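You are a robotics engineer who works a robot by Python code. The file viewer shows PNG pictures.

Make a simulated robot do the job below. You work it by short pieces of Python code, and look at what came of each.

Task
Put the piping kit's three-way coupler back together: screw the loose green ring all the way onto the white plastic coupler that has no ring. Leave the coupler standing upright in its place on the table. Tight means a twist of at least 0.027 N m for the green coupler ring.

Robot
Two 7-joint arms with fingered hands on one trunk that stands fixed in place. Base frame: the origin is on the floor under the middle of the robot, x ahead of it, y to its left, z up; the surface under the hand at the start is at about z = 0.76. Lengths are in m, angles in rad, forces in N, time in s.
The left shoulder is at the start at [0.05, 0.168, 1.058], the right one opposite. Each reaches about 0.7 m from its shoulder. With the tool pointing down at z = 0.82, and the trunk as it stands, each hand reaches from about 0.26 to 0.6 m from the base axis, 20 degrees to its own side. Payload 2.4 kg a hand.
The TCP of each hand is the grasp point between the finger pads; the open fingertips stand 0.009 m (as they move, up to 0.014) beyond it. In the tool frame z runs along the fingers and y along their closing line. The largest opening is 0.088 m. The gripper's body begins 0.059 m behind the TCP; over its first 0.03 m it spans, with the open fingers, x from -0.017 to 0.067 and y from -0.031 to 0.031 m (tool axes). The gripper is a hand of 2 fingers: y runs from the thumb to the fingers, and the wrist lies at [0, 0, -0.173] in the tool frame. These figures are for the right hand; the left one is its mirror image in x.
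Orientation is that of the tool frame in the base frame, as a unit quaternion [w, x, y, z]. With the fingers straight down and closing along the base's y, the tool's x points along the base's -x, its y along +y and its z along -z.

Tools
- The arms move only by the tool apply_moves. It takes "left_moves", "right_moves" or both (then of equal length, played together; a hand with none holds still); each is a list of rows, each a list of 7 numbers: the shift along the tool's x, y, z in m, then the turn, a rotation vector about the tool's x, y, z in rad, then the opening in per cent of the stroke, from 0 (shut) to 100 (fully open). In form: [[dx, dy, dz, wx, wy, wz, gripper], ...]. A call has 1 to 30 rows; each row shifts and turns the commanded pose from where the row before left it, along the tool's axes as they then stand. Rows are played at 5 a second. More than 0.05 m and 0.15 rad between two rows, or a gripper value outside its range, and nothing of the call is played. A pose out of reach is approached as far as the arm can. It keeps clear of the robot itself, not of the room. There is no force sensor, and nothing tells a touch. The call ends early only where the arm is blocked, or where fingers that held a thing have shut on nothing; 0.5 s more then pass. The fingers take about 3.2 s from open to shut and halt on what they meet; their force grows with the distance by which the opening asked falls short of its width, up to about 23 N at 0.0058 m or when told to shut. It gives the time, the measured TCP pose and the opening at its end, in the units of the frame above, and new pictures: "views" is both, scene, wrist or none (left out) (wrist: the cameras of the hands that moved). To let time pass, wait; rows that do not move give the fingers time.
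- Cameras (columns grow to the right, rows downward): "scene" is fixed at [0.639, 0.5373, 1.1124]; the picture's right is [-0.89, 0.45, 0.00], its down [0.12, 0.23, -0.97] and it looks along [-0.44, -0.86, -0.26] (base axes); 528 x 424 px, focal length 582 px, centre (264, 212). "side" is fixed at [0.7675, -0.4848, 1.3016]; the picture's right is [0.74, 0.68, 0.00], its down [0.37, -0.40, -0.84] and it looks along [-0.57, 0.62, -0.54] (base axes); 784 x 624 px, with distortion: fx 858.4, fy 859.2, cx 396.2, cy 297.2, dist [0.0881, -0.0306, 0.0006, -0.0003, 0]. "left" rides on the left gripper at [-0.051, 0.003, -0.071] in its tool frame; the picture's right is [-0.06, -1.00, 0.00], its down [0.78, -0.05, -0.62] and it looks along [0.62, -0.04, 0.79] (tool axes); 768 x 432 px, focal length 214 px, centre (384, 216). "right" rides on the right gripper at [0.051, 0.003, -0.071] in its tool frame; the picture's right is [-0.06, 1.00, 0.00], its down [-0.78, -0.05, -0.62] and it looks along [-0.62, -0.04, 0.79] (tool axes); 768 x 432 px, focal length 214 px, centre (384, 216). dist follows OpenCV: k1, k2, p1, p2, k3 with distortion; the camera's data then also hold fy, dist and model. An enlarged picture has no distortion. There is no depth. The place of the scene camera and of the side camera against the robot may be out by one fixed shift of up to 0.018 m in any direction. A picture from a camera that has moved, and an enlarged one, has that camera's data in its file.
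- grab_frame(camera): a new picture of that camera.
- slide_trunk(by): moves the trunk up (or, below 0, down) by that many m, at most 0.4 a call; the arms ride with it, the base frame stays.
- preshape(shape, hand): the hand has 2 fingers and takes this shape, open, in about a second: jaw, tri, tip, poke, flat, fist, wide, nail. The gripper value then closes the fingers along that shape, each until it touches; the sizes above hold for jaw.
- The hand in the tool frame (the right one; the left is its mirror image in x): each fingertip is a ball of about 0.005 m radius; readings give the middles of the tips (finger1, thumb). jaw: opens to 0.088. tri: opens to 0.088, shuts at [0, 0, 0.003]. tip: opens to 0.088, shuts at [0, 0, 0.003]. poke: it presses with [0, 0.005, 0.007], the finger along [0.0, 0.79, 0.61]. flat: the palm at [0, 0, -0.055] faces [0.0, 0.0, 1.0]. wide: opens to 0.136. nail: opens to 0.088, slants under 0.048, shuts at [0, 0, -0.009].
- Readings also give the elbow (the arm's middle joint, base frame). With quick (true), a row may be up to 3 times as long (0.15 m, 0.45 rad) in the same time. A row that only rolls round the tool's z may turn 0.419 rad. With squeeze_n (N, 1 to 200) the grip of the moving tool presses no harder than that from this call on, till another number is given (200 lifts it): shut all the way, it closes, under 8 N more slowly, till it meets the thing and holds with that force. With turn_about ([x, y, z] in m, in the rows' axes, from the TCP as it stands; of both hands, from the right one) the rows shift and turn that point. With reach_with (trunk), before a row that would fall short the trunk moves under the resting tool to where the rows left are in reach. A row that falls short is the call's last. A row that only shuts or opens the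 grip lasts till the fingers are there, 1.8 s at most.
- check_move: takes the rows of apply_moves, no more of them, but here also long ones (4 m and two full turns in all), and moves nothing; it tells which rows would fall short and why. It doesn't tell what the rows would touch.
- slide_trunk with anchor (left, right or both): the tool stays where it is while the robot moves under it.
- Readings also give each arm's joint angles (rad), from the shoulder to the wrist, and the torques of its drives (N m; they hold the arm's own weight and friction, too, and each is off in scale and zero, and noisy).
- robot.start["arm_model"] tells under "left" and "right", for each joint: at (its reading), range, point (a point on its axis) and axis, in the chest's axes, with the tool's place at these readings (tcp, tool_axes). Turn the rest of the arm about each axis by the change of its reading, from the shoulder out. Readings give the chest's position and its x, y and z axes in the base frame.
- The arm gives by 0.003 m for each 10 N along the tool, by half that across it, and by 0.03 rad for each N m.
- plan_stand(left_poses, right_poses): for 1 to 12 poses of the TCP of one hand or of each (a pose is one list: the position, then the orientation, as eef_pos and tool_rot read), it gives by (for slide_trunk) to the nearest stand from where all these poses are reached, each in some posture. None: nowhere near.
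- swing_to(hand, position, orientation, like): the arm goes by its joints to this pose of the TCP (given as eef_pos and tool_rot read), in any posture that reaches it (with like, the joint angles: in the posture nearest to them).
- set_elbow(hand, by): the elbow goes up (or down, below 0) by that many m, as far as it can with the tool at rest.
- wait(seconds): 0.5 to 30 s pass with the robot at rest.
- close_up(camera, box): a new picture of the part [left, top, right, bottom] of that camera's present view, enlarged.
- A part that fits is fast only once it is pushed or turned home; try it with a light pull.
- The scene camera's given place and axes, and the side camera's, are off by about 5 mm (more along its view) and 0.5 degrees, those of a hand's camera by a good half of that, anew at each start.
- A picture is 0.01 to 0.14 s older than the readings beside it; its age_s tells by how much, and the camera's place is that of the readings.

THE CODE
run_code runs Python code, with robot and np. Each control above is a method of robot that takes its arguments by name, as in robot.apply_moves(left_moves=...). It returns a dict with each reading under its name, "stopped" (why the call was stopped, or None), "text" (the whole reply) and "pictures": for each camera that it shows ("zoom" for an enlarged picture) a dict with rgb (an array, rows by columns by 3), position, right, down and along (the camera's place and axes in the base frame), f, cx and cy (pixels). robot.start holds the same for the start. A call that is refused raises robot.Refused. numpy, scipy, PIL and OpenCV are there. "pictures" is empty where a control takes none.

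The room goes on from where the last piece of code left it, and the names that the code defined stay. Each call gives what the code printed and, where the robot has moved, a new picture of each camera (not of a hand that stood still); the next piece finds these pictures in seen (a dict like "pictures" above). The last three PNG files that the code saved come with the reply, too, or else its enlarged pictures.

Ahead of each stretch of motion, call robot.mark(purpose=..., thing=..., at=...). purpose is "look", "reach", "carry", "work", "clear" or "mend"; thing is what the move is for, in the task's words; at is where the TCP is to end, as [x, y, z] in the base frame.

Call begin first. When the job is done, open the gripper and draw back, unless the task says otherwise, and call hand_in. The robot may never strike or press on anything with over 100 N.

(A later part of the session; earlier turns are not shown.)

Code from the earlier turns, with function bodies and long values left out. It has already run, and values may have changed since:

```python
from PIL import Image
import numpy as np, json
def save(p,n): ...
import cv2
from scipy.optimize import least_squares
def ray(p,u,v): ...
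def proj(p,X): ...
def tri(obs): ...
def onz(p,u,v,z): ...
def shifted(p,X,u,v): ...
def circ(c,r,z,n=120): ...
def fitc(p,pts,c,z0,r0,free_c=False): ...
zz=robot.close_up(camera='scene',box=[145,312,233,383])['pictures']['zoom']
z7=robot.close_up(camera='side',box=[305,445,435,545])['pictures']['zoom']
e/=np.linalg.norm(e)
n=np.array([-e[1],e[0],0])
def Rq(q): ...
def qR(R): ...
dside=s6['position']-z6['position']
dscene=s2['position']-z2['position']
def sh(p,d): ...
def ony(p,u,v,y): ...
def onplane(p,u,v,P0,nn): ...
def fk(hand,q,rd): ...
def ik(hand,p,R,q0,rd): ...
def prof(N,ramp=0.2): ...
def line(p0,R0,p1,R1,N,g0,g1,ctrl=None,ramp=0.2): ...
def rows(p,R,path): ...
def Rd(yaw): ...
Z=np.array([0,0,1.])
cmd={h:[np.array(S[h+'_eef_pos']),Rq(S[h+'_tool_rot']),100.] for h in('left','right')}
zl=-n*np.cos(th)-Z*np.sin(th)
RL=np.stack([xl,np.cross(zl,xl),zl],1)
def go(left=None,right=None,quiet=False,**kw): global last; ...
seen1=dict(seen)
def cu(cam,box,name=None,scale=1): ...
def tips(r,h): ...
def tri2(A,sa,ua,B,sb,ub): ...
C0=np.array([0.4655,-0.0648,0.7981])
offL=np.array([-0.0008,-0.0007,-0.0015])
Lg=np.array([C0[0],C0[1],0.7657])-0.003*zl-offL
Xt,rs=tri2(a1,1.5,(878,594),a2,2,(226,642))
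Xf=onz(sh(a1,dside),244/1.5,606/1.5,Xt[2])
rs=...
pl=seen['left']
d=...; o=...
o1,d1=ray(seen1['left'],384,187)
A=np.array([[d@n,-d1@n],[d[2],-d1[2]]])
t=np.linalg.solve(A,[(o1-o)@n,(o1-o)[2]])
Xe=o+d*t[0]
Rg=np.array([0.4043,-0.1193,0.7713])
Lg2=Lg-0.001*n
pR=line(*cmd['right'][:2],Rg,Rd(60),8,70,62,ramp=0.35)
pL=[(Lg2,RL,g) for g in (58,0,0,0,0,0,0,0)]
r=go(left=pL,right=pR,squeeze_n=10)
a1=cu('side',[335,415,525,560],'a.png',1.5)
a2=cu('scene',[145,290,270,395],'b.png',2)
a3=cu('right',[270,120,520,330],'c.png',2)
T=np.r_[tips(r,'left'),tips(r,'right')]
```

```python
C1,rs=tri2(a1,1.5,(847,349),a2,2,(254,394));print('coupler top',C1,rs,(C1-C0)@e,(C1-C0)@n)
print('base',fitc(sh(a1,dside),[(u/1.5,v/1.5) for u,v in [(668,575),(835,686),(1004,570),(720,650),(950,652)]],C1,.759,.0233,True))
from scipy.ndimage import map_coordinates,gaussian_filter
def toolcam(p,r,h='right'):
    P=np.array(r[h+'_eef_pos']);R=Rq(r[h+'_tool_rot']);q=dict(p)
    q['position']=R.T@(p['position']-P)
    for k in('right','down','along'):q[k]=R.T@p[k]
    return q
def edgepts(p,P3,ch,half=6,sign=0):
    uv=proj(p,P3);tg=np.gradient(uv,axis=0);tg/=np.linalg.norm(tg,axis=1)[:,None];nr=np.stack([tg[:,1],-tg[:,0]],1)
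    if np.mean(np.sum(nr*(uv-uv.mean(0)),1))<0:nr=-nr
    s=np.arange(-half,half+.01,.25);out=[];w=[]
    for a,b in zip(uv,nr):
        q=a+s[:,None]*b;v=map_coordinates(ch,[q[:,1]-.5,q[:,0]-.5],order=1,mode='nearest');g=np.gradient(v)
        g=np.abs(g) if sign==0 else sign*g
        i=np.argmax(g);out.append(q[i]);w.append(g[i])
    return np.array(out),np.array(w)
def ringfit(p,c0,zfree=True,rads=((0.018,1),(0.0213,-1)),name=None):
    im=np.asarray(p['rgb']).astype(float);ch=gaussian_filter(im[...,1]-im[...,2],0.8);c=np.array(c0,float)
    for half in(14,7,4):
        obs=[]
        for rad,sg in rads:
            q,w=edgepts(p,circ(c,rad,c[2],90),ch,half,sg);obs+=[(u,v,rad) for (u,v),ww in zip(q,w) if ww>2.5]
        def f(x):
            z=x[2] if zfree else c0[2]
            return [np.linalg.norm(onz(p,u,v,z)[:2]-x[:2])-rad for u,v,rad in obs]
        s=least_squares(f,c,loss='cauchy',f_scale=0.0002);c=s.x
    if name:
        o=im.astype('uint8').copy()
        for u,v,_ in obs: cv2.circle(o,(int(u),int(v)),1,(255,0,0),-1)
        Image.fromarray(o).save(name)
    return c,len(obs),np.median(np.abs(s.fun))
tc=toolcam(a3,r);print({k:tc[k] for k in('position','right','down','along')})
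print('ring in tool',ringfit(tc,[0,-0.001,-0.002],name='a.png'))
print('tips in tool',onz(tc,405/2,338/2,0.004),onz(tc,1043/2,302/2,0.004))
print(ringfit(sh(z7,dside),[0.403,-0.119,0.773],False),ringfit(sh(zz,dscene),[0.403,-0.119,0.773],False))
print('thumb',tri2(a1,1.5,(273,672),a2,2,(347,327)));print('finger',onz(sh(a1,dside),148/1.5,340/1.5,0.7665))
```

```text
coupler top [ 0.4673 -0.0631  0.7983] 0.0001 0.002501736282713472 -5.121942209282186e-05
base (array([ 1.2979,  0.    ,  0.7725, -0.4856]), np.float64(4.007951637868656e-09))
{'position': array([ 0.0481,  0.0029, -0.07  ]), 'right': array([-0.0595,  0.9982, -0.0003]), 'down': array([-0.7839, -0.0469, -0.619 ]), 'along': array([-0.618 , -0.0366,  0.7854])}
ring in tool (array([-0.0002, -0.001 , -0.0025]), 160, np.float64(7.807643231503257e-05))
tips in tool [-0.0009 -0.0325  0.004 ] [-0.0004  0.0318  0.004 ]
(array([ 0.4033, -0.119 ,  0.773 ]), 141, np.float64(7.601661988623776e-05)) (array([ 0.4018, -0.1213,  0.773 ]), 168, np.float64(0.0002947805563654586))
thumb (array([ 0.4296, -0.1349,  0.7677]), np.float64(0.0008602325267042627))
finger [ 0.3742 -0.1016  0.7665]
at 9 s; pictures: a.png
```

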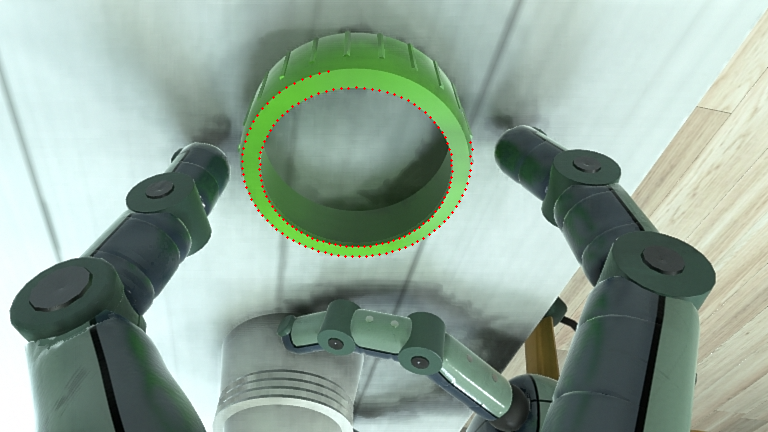

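```python
robot.mark(purpose='reach',thing='green ring',at=Rg.tolist())
r=go(right=[(Rg,Rd(60),0)]*2,squeeze_n=4)
a1=cu('side',[335,415,525,560],'a.png',1.5)
a2=cu('scene',[145,290,270,395],'b.png',2)
a3=cu('right',[270,120,520,270],'c.png',1.5)
tc=toolcam(a3,r);print('ring in tool',ringfit(tc,[0,-0.001,-0.002]))
```

```text
clock: 10.8
left_eef_pos: [0.4641, -0.0615, 0.7677]
left_tool_rot: [0.24, 0.723, -0.302, 0.574]
left_width: 0.0363
left_shape: jaw
left_fingertips: [[0.0008, 0.0204, 0.003], [-0.0002, -0.0261, 0.0026]]
left_joint angles: [0.417, 0.248, -0.728, 1.616, -2.546, 0.337, 1.351]
left_joint torques: [5.86, -1.02, 1.23, 1.98, 0.04, 0.28, 0.04]
left_elbow: [0.1489, 0.2172, 0.806]
right_eef_pos: [0.4006, -0.1193, 0.7732]
right_tool_rot: [-0.002, -0.498, 0.867, -0.002]
right_width: 0.0407
right_shape: jaw
right_fingertips: [[0.0008, 0.0242, 0.0035], [-0.0003, -0.027, 0.0034]]
right_joint angles: [1.33, 0.714, -1.496, 1.787, 1.264, -1.475, -1.536]
right_joint torques: [7.67, 0.81, 4.13, 0.78, 0.01, 0.05, 0.02]
right_elbow: [0.2597, -0.3262, 0.9816]
right joints allow a turn about the tool's z of: [4.887, -1.396]
trunk travel left (down, up): [-0.289, 0.561]
chest position: [0.0334, -0.0002, 1.0601]
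chest axes: [[0.9922, 0.0001, -0.1247], [0.0, 1.0, 0.0005], [0.1247, -0.0005, 0.9922]]
right err [-0.0037  0.      0.0019] [-0.0055  0.0015 -0.0044]
ring in tool (array([-0.0001, -0.001 , -0.0033]), 155, np.float64(7.71070911440297e-05))
at 11 s; pictures: scene, right, side, a.png, b.png, c.png
```

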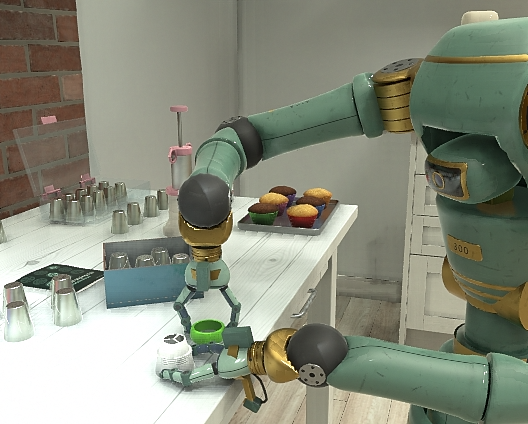

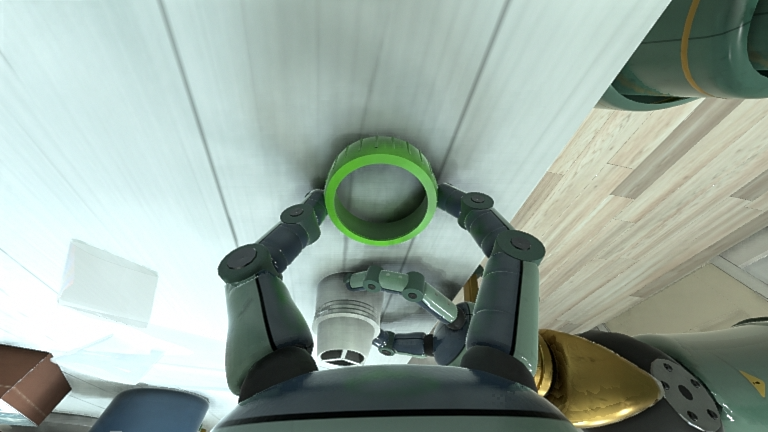

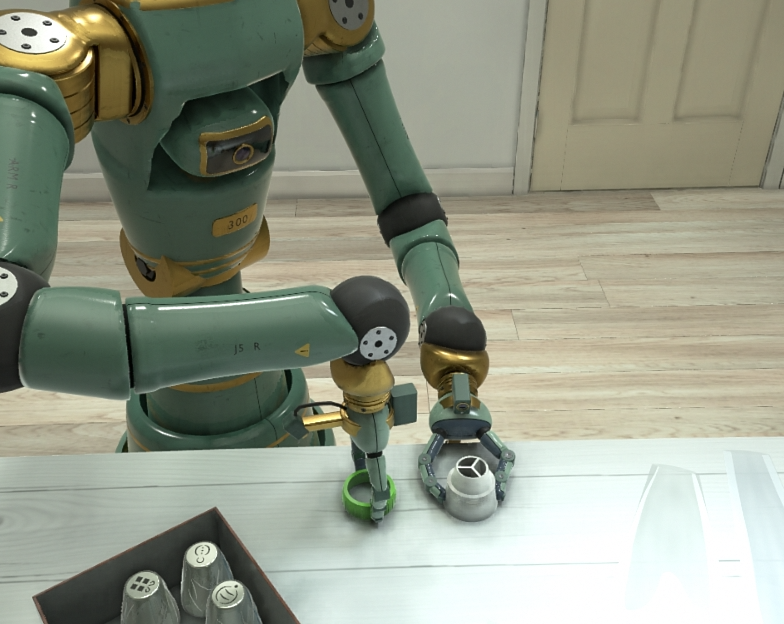

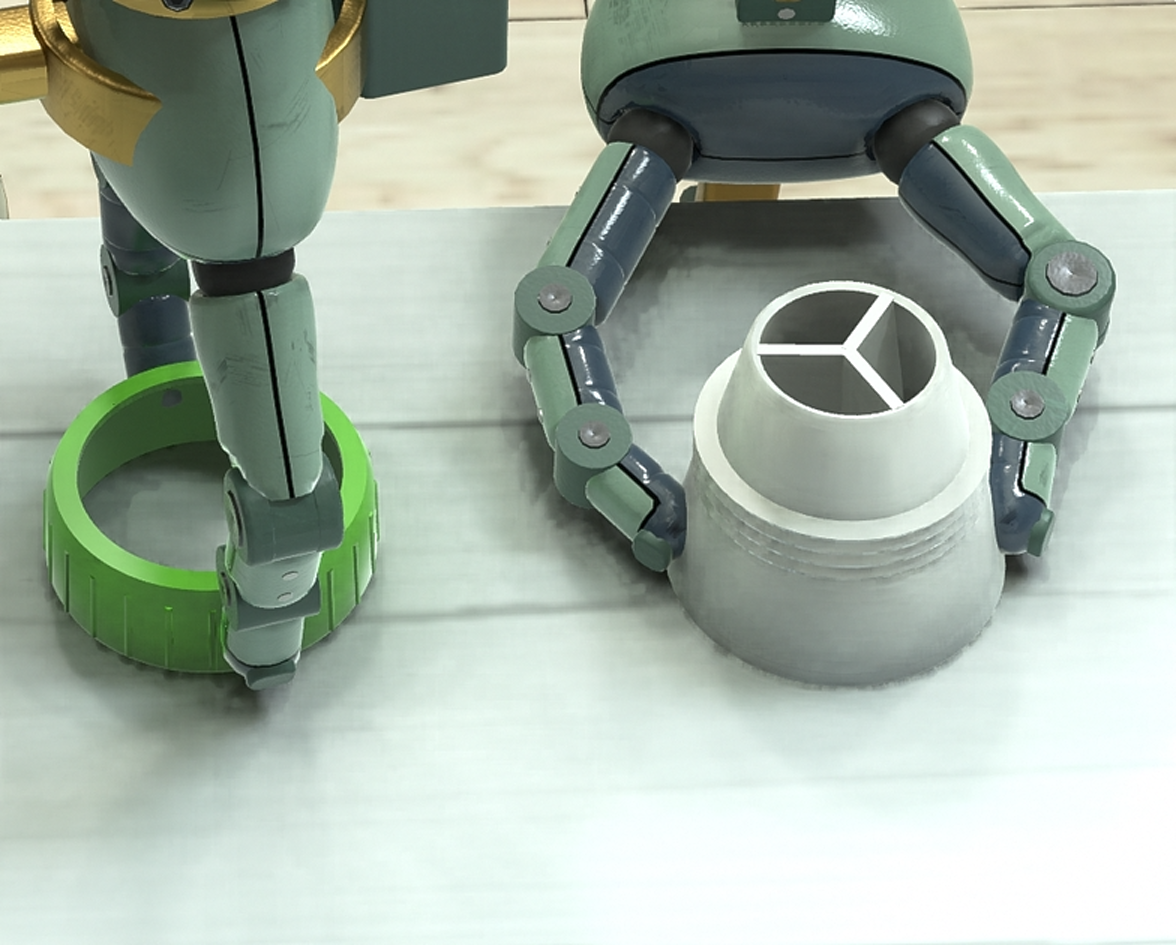

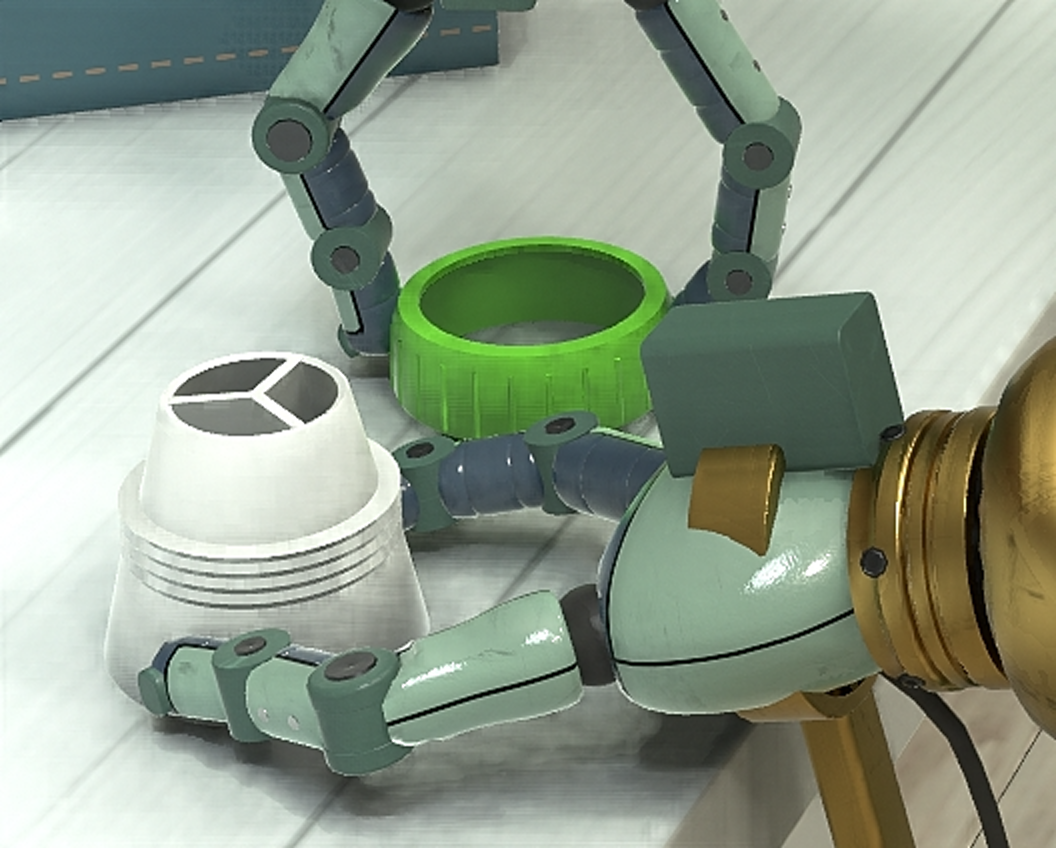

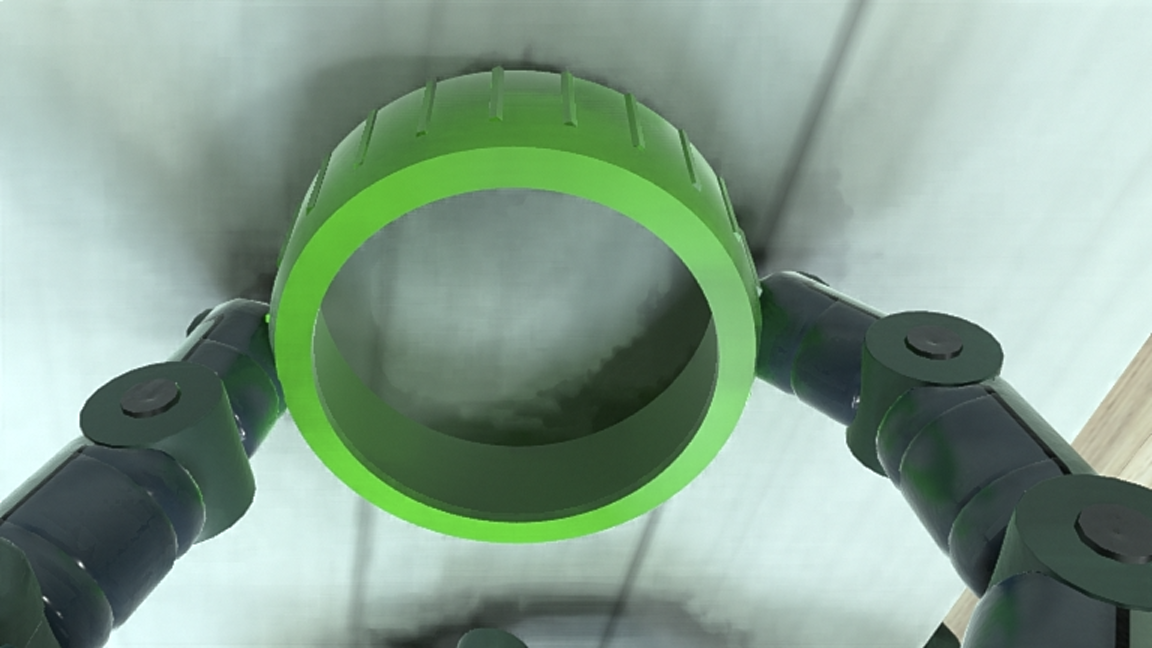

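```python
ring_t=np.array([-0.0001,-0.001,-0.0033])
offR=np.array([0.4033,-0.119,0.7737])-(Rg+Rd(60)@ring_t);print(offR)
Ra=np.array([C1[0],C1[1],0.8155])-offR-Rd(130)@ring_t
def cubic(p0,c0,c1,p1,y0,y1,N,g):
    return [((1-s)**3*p0+3*s*(1-s)**2*c0+3*s*s*(1-s)*c1+s**3*p1,Rd(y0+(y1-y0)*(3*s*s-2*s**3)),g) for s in prof(N,0.3)]
pR=cubic(Rg,Rg+Z*0.06,Ra+Z*0.02+(Rg-Ra)*[.3,.3,0],Ra,60,130,18,0)
rw=np.array(rows(*cmd['right'][:2],pR));print(np.linalg.norm(rw[:,3:6],axis=1).max())
print(np.array([[np.linalg.norm((p-C1)[:2]),p[2]-0.0116] for p,_,_ in pR]).T)
print(robot.check_move(right_moves=rw.tolist())['text'])
```

```text
[-0.0019  0.0007 -0.0009]
0.14388996257855036
[[0.0844 0.0843 0.0837 0.0822 0.0791 0.0739 0.0675 0.06   0.0517 0.043  0.0341 0.0253 0.0169 0.0103 0.0057 0.003  0.002  0.0019]
 [0.761  0.7648 0.7708 0.7785 0.787  0.7956 0.8023 0.8072 0.8106 0.8125 0.8129 0.8121 0.8101 0.8076 0.8052 0.8032 0.8019 0.8015]]
every row is in reach
right fingertips at the last pose, as now bent (base frame): [[0.448, -0.08, 0.811], [0.487, -0.047, 0.811]]
at 11 s; pictures: scene, side
```

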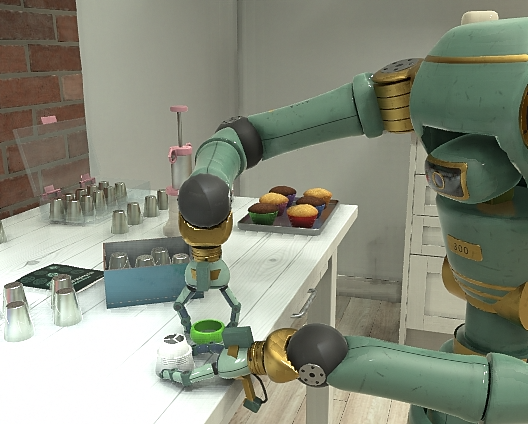

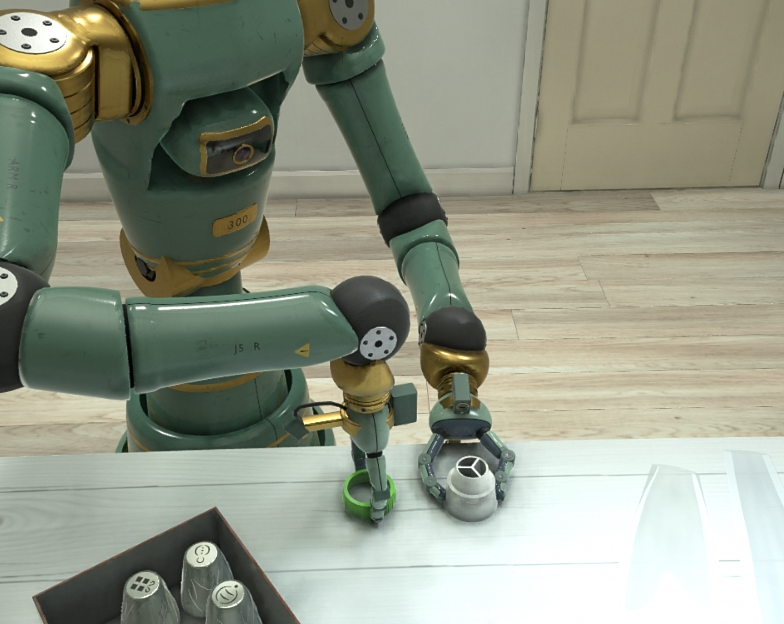

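```python
robot.mark(purpose='carry',thing='green ring',at=Ra.tolist())
r=go(right=pR)
def look():
    global a1,a2,a3,tc
    a1=cu('side',[400,415,545,531],'a.png',1.5)
    a2=cu('scene',[125,305,235,393],'b.png',2)
    a3=cu('right',[270,110,520,260],'c.png',1.5)
    tc=toolcam(a3,last);print('ring in tool',ringfit(tc,ring_t))
look()
```

```text
clock: 14.5
left_eef_pos: [0.4641, -0.0613, 0.7677]
left_tool_rot: [0.241, 0.722, -0.302, 0.574]
left_width: 0.0365
left_shape: jaw
left_fingertips: [[0.0002, 0.0227, 0.0025], [-0.0002, -0.0261, 0.0026]]
left_joint angles: [0.415, 0.248, -0.728, 1.618, -2.548, 0.339, 1.351]
left_joint torques: [5.77, -1.04, 1.56, 2.12, 0.02, 0.29, 0.04]
left_elbow: [0.1456, 0.2173, 0.8109]
right_eef_pos: [0.4672, -0.0633, 0.8153]
right_tool_rot: [0.002, 0.906, -0.424, 0.004]
right_width: 0.0403
right_shape: jaw
right_fingertips: [[0.0008, 0.0242, 0.0035], [-0.0003, -0.027, 0.0034]]
right_joint angles: [1.478, 0.431, -1.492, 1.421, 1.372, -1.529, -2.852]
right_joint torques: [8.71, 0.07, 4.06, 0.47, -0.06, 0.09, 0.11]
right_elbow: [0.2993, -0.2558, 1.0045]
right joints allow a turn about the tool's z of: [6.109, 0.0]
trunk travel left (down, up): [-0.289, 0.561]
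chest position: [0.0336, 0.0001, 1.0601]
chest axes: [[0.9922, 0.0, -0.125], [0.0, 1.0, 0.0001], [0.125, -0.0001, 0.9922]]
right err [-0.0013  0.0012  0.0022] [-0.007  -0.0056 -0.0028]
ring in tool (array([ 0.0024, -0.0007, -0.0037]), 153, np.float64(7.980650318112001e-05))
at 15 s; pictures: scene, right, side, a.png, b.png, c.png
```

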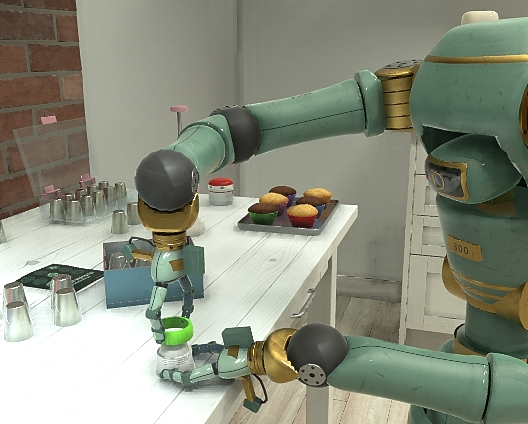

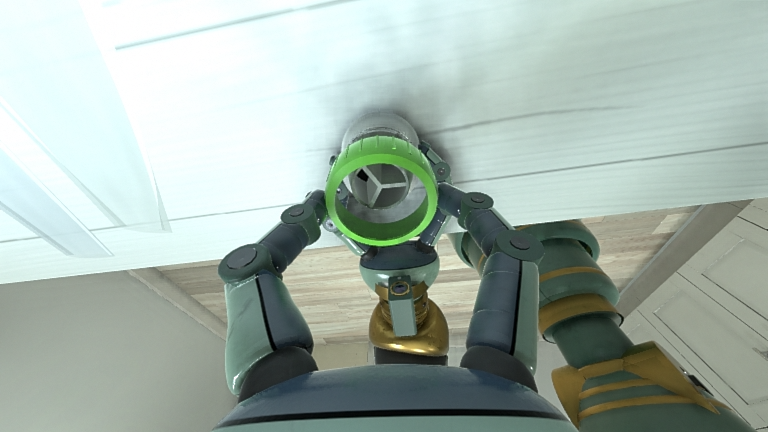

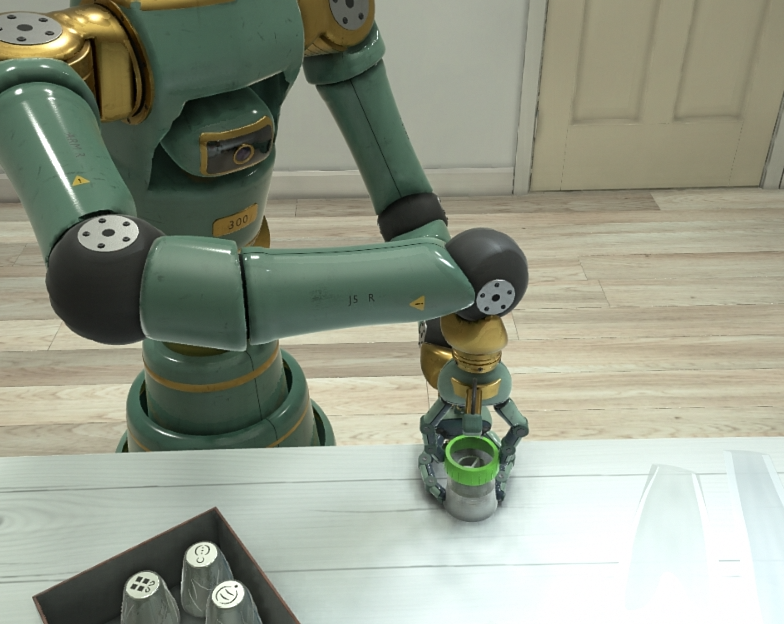

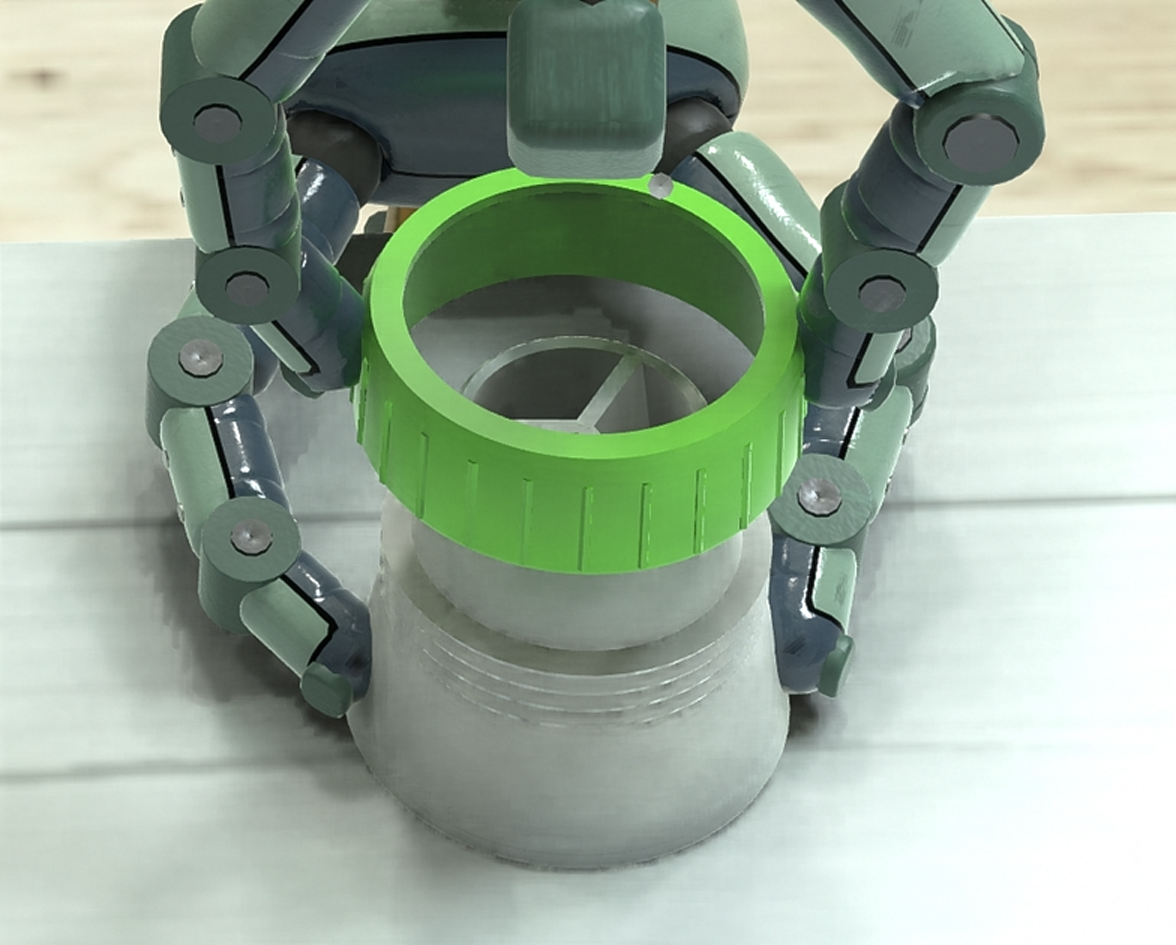

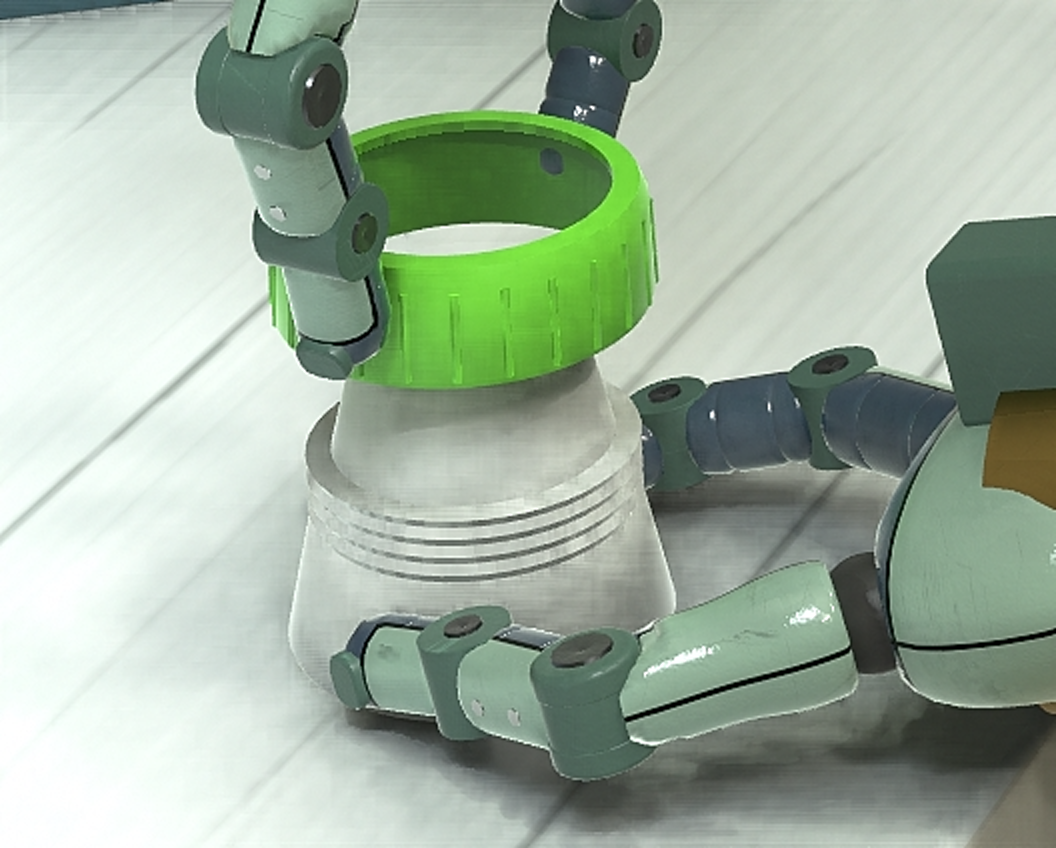

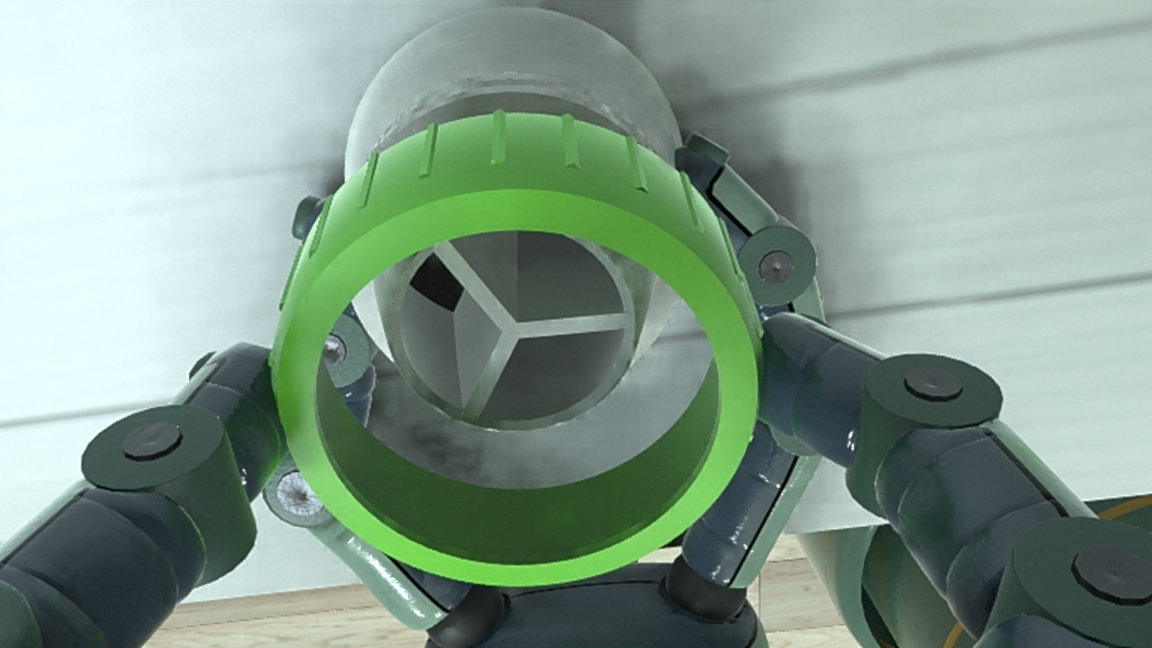

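```python
TC=dict(position=np.array([0.0487,0.0029,-0.07]),right=np.array([-0.0595,0.9982,-0.0003]),down=np.array([-0.7839,-0.0469,-0.619]),along=np.array([-0.618,-0.0366,0.7854]))
def toolcam(p,r=None):
    q=dict(p);q.update(TC);return q
tc=toolcam(a3);rt=ringfit(tc,ring_t)[0];print('ring in tool',rt)
Xr,rs=tri2(a1,1.5,(583.5,307),a2,2,(464,188));print('ring',Xr,rs,'minus coupler',Xr-C1)
print('coupler side',onz(sh(a1,dside),583/1.5,425/1.5,C1[2])-C1)
for dz in(0.0165,0.0172,0.018):
    ct=onz(tc,511/1.5,331/1.5,rt[2]+dz)
    rad=np.linalg.norm(onz(tc,399/1.5,330/1.5,rt[2]+dz)-onz(tc,626/1.5,325/1.5,rt[2]+dz))/2
    print(dz,'coupler in tool',ct,rad,'ring-coupler base',Rd(130)@(rt-ct), 'base edge',onz(tc,512/1.5,7/1.5,rt[2]+dz+0.039)-[0.0233,0,0])
for z in (0.815,0.8155,0.816):print(ringfit(sh(a1,dside),[Xr[0],Xr[1],z],False),ringfit(sh(a2,dscene),[Xr[0],Xr[1],z],False))
```

```text
ring in tool [ 0.0005 -0.0009 -0.0032]
ring [ 0.4669 -0.0642  0.8155] 0.00044721359549995795 minus coupler [-0.0004 -0.0011  0.0172]
coupler side [-0.0001  0.0002  0.    ]
0.0165 coupler in tool [-0.     -0.0018  0.0133] 0.011739700480165526 ring-coupler base [-0.0003 -0.001   0.0165] base edge [-0.0009 -0.0006  0.0523]
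0.0172 coupler in tool [-0.0004 -0.0018  0.014 ] 0.01183835804097275 ring-coupler base [-0.0001 -0.0013  0.0172] base edge [-0.0011 -0.0007  0.053 ]
0.018 coupler in tool [-0.0009 -0.0019  0.0148] 0.011951109539038142 ring-coupler base [ 0.0002 -0.0017  0.018 ] base edge [-0.0012 -0.0007  0.0538]
(array([ 0.467 , -0.0638,  0.815 ]), 131, np.float64(6.269262698691339e-05)) (array([ 0.4661, -0.0661,  0.815 ]), 100, np.float64(0.00011883207206785269))
(array([ 0.4673, -0.0643,  0.8155]), 131, np.float64(5.672191533944923e-05)) (array([ 0.4665, -0.0651,  0.8155]), 100, np.float64(0.00011215374471476754))
(array([ 0.4676, -0.0647,  0.816 ]), 131, np.float64(5.891878343193893e-05)) (array([ 0.4668, -0.0641,  0.816 ]), 100, np.float64(0.0001064647329793774))
at 15 s; pictures: none, as the robot has not moved
```

```python
ring_t=rt.copy()
Rb=Ra+[0.0002,0.0012,-0.0198]
pR=line(Ra,Rd(130),Rb,Rd(130),8,0,0,ctrl=Ra+[0.0003,0.0016,-0.012],ramp=0.4)
print(robot.check_move(right_moves=rows(*cmd['right'][:2],pR))['text'])
robot.mark(purpose='carry',thing='green ring',at=Rb.tolist())
r=go(right=pR)
look()
```

```text
every row is in reach
right fingertips at the last pose, as now bent (base frame): [[0.449, -0.078, 0.792], [0.488, -0.046, 0.792]]
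clock: 16.2
left_eef_pos: [0.4641, -0.0613, 0.7677]
left_tool_rot: [0.241, 0.722, -0.302, 0.574]
left_width: 0.0365
left_shape: jaw
left_fingertips: [[0.0002, 0.0227, 0.0025], [-0.0002, -0.0261, 0.0026]]
left_joint angles: [0.417, 0.248, -0.728, 1.618, -2.548, 0.339, 1.351]
left_joint torques: [6.46, -1.21, 1.48, 1.94, 0.03, 0.3, 0.02]
left_elbow: [0.1456, 0.2173, 0.8109]
right_eef_pos: [0.4681, -0.0621, 0.7934]
right_tool_rot: [0.002, 0.906, -0.424, 0.004]
right_width: 0.0402
right_shape: jaw
right_fingertips: [[0.0008, 0.0242, 0.0035], [-0.0003, -0.027, 0.0034]]
right_joint angles: [1.442, 0.415, -1.506, 1.388, 1.344, -1.492, -2.862]
right_joint torques: [8.93, -0.23, 4.02, 0.47, -0.1, 0.17, 0.04]
right_elbow: [0.3015, -0.2533, 0.9961]
right joints allow a turn about the tool's z of: [6.283, 0.0]
trunk travel left (down, up): [-0.289, 0.561]
chest position: [0.0336, 0.0001, 1.0601]
chest axes: [[0.9922, 0.0, -0.1249], [0.0, 1.0, 0.0002], [0.1249, -0.0002, 0.9922]]
right err [-0.0006  0.0012  0.0001] [-0.007  -0.0056 -0.0028]
ring in tool (array([ 0.0006, -0.0007, -0.0035]), 160, np.float64(9.609197920737965e-05))
at 16 s; pictures: scene, right, side, a.png, b.png, c.png
```

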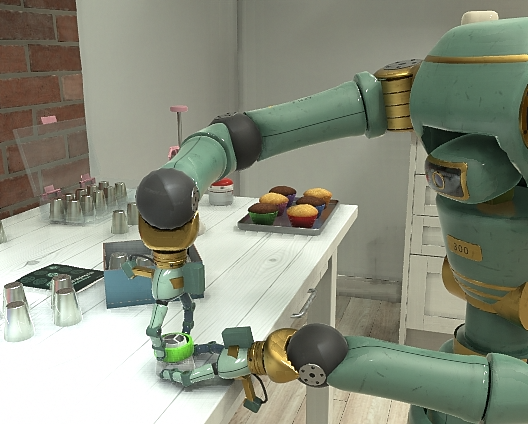

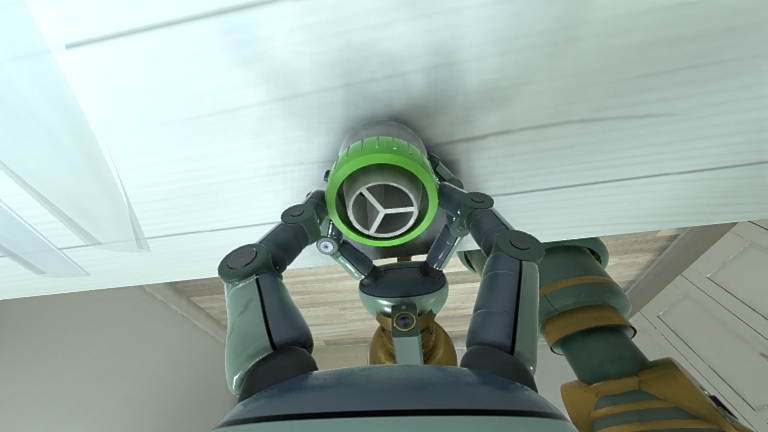

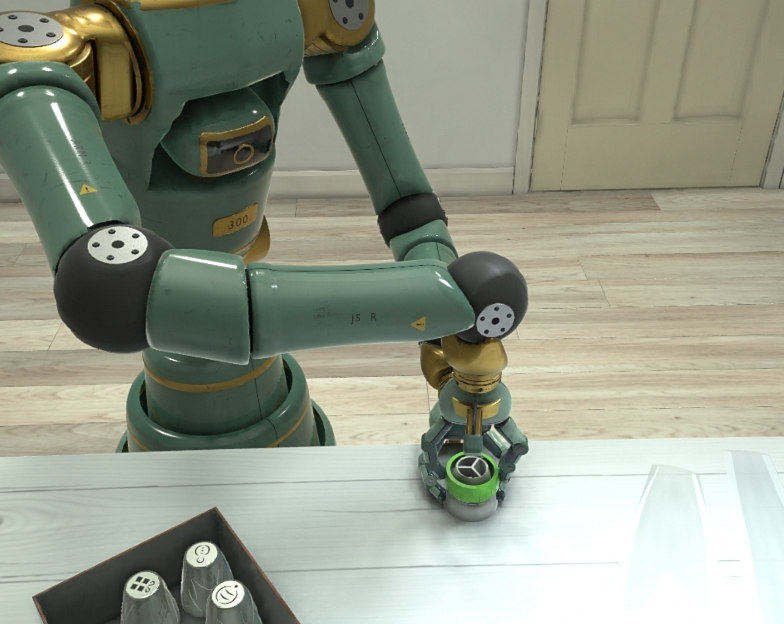

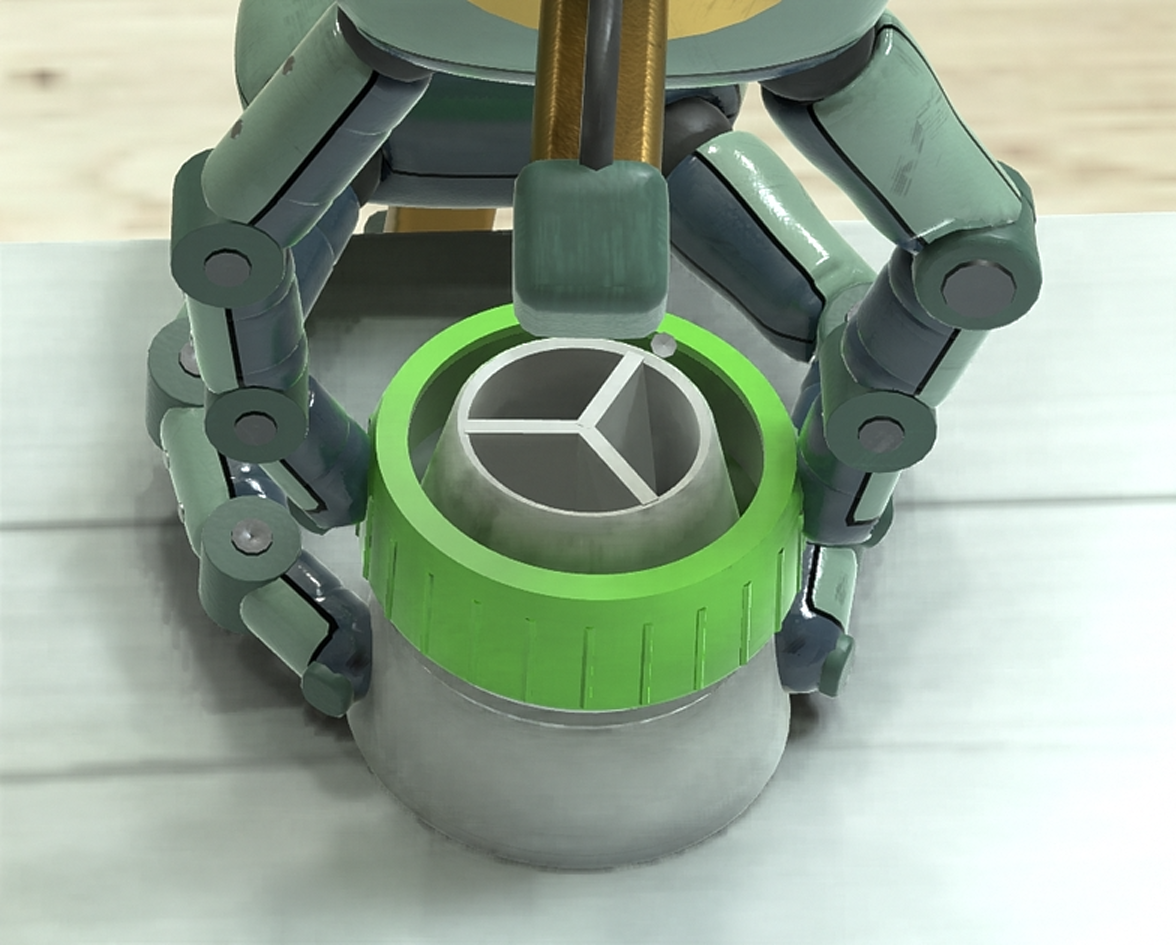

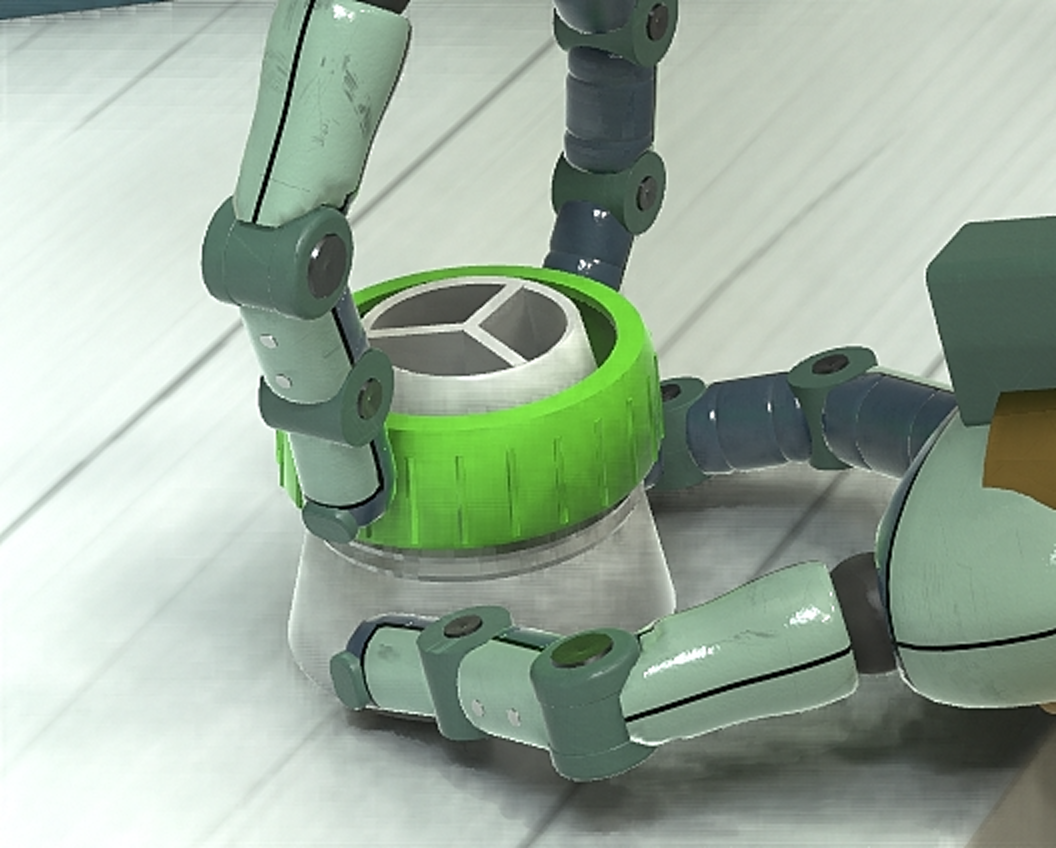

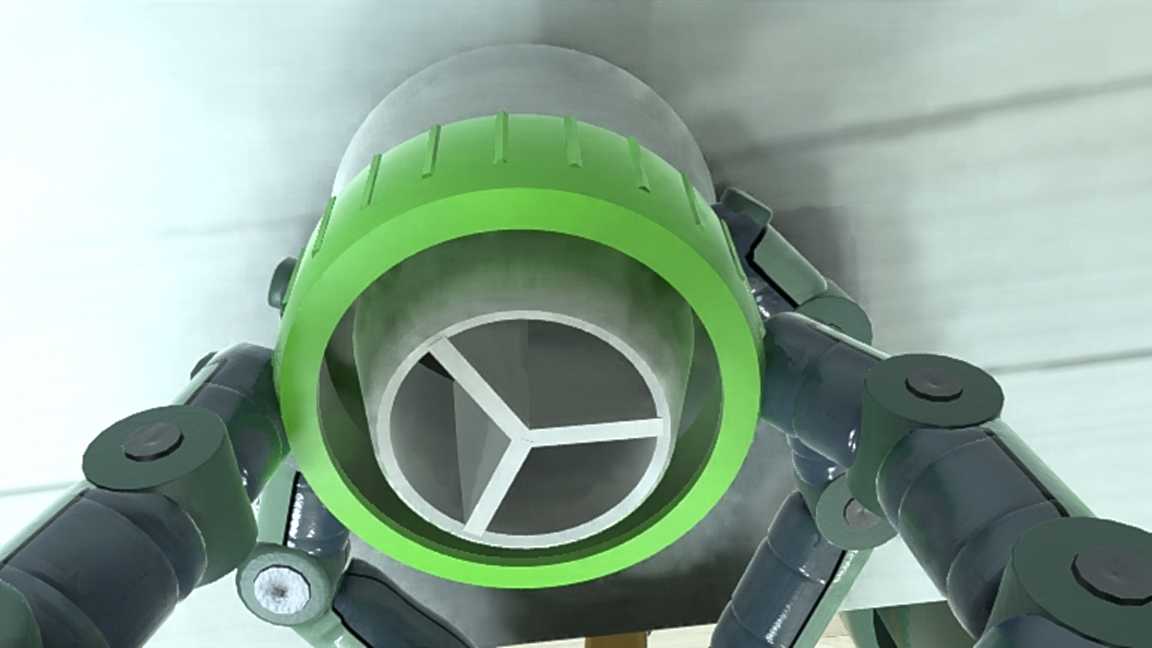

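```python
def ringz(p,c,z0):
    im=np.asarray(p['rgb']).astype(float);ch=gaussian_filter(im[...,1]-im[...,2],0.8)
    best=None
    for z in np.arange(z0-0.008,z0+0.006,0.0001):
        sc=0
        for rad,sg in((0.018,1),(0.0213,-1)):
            a=proj(p,circ(c,rad+0.0003,z));b=proj(p,circ(c,rad-0.0003,z))
            d=sg*(map_coordinates(ch,[a[:,1]-.5,a[:,0]-.5],order=1)-map_coordinates(ch,[b[:,1]-.5,b[:,0]-.5],order=1))
            sc+=np.sum(np.clip(d,-10,25))
        if best is None or sc>best[0]:best=(sc,z)
    return round(best[1],4),int(best[0])
def report():
    z0=cmd['right'][0][2]+0.0022
    print('cmd z',round(cmd['right'][0][2],4),'ring top side',ringz(sh(a1,dside),C1,z0),'scene',ringz(sh(a2,dscene),C1,z0))
report()
axis_t=np.array([0.0003,-0.0009,0])
AX=Rb+Rd(130)@axis_t;yaw=130.
def screw(y1,z1,N,g=0,dxy=(0,0),zfirst=0,ramp=0.2):
    global AX,yaw
    z0=cmd['right'][0][2];out=[]
    for i,s in enumerate(prof(N,ramp)):
        y=yaw+(y1-yaw)*s;k=min(1,(i+1)/2)
        c=np.array([AX[0]+dxy[0]*s,AX[1]+dxy[1]*s,z0+zfirst*k+(z1-z0-zfirst)*s])
        out.append((c-Rd(y)@axis_t,Rd(y),g))
    return out
def commit():
    global AX
    AX=cmd['right'][0]+cmd['right'][1]@axis_t
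pR=screw(-50,Rb[2]-0.0022,16,zfirst=-0.001)
ck=robot.check_move(right_moves=rows(*cmd['right'][:2],pR))['text'];print(ck)
if ck.startswith('every row'):
    robot.mark(purpose='work',thing='green ring',at=pR[-1][0].tolist())
    r=go(right=pR);yaw=-50.;commit()
    look();report()
```

```text
cmd z 0.7933 ring top side (np.float64(0.7959), 4151) scene (np.float64(0.7957), 3618)
every row is in reach
right fingertips at the last pose, as now bent (base frame): [[0.487, -0.047, 0.789], [0.448, -0.08, 0.789]]
clock: 19.7
left_eef_pos: [0.4641, -0.0615, 0.7677]
left_tool_rot: [0.241, 0.722, -0.302, 0.574]
left_width: 0.0365
left_shape: jaw
left_fingertips: [[0.0001, 0.0212, 0.0026], [-0.0002, -0.0261, 0.0026]]
left_joint angles: [0.417, 0.248, -0.73, 1.616, -2.546, 0.337, 1.349]
left_joint torques: [5.5, -1.19, 1.96, 1.91, -0.07, 0.3, 0.03]
left_elbow: [0.1475, 0.215, 0.8109]
right_eef_pos: [0.4689, -0.062, 0.7932]
right_tool_rot: [0.001, 0.423, 0.906, -0.001]
right_width: 0.0399
right_shape: jaw
right_fingertips: [[0.0004, 0.0237, 0.0037], [-0.0003, -0.027, 0.0034]]
right_joint angles: [1.29, 0.384, -1.272, 1.372, 1.175, -1.628, 0.225]
right_joint torques: [8.36, 0.03, 4.01, 0.58, -0.11, -0.37, 0.05]
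right_elbow: [0.2909, -0.2457, 0.9642]
right joints allow a turn about the tool's z of: [3.142, -3.142]
trunk travel left (down, up): [-0.289, 0.561]
chest position: [0.0336, 0.0002, 1.0606]
chest axes: [[0.9922, 0.0, -0.1247], [0.0, 1.0, 0.0001], [0.1247, -0.0001, 0.9922]]
right err [-0.0016  0.0006  0.0021] [-0.0027 -0.001  -0.001 ]
ring in tool (array([ 0.0005, -0.0006, -0.0026]), 155, np.float64(0.00010254987032217583))
cmd z 0.7911 ring top side (np.float64(0.793), 4973) scene (np.float64(0.7931), 2424)
at 20 s; pictures: scene, right, side, a.png, b.png, c.png
```

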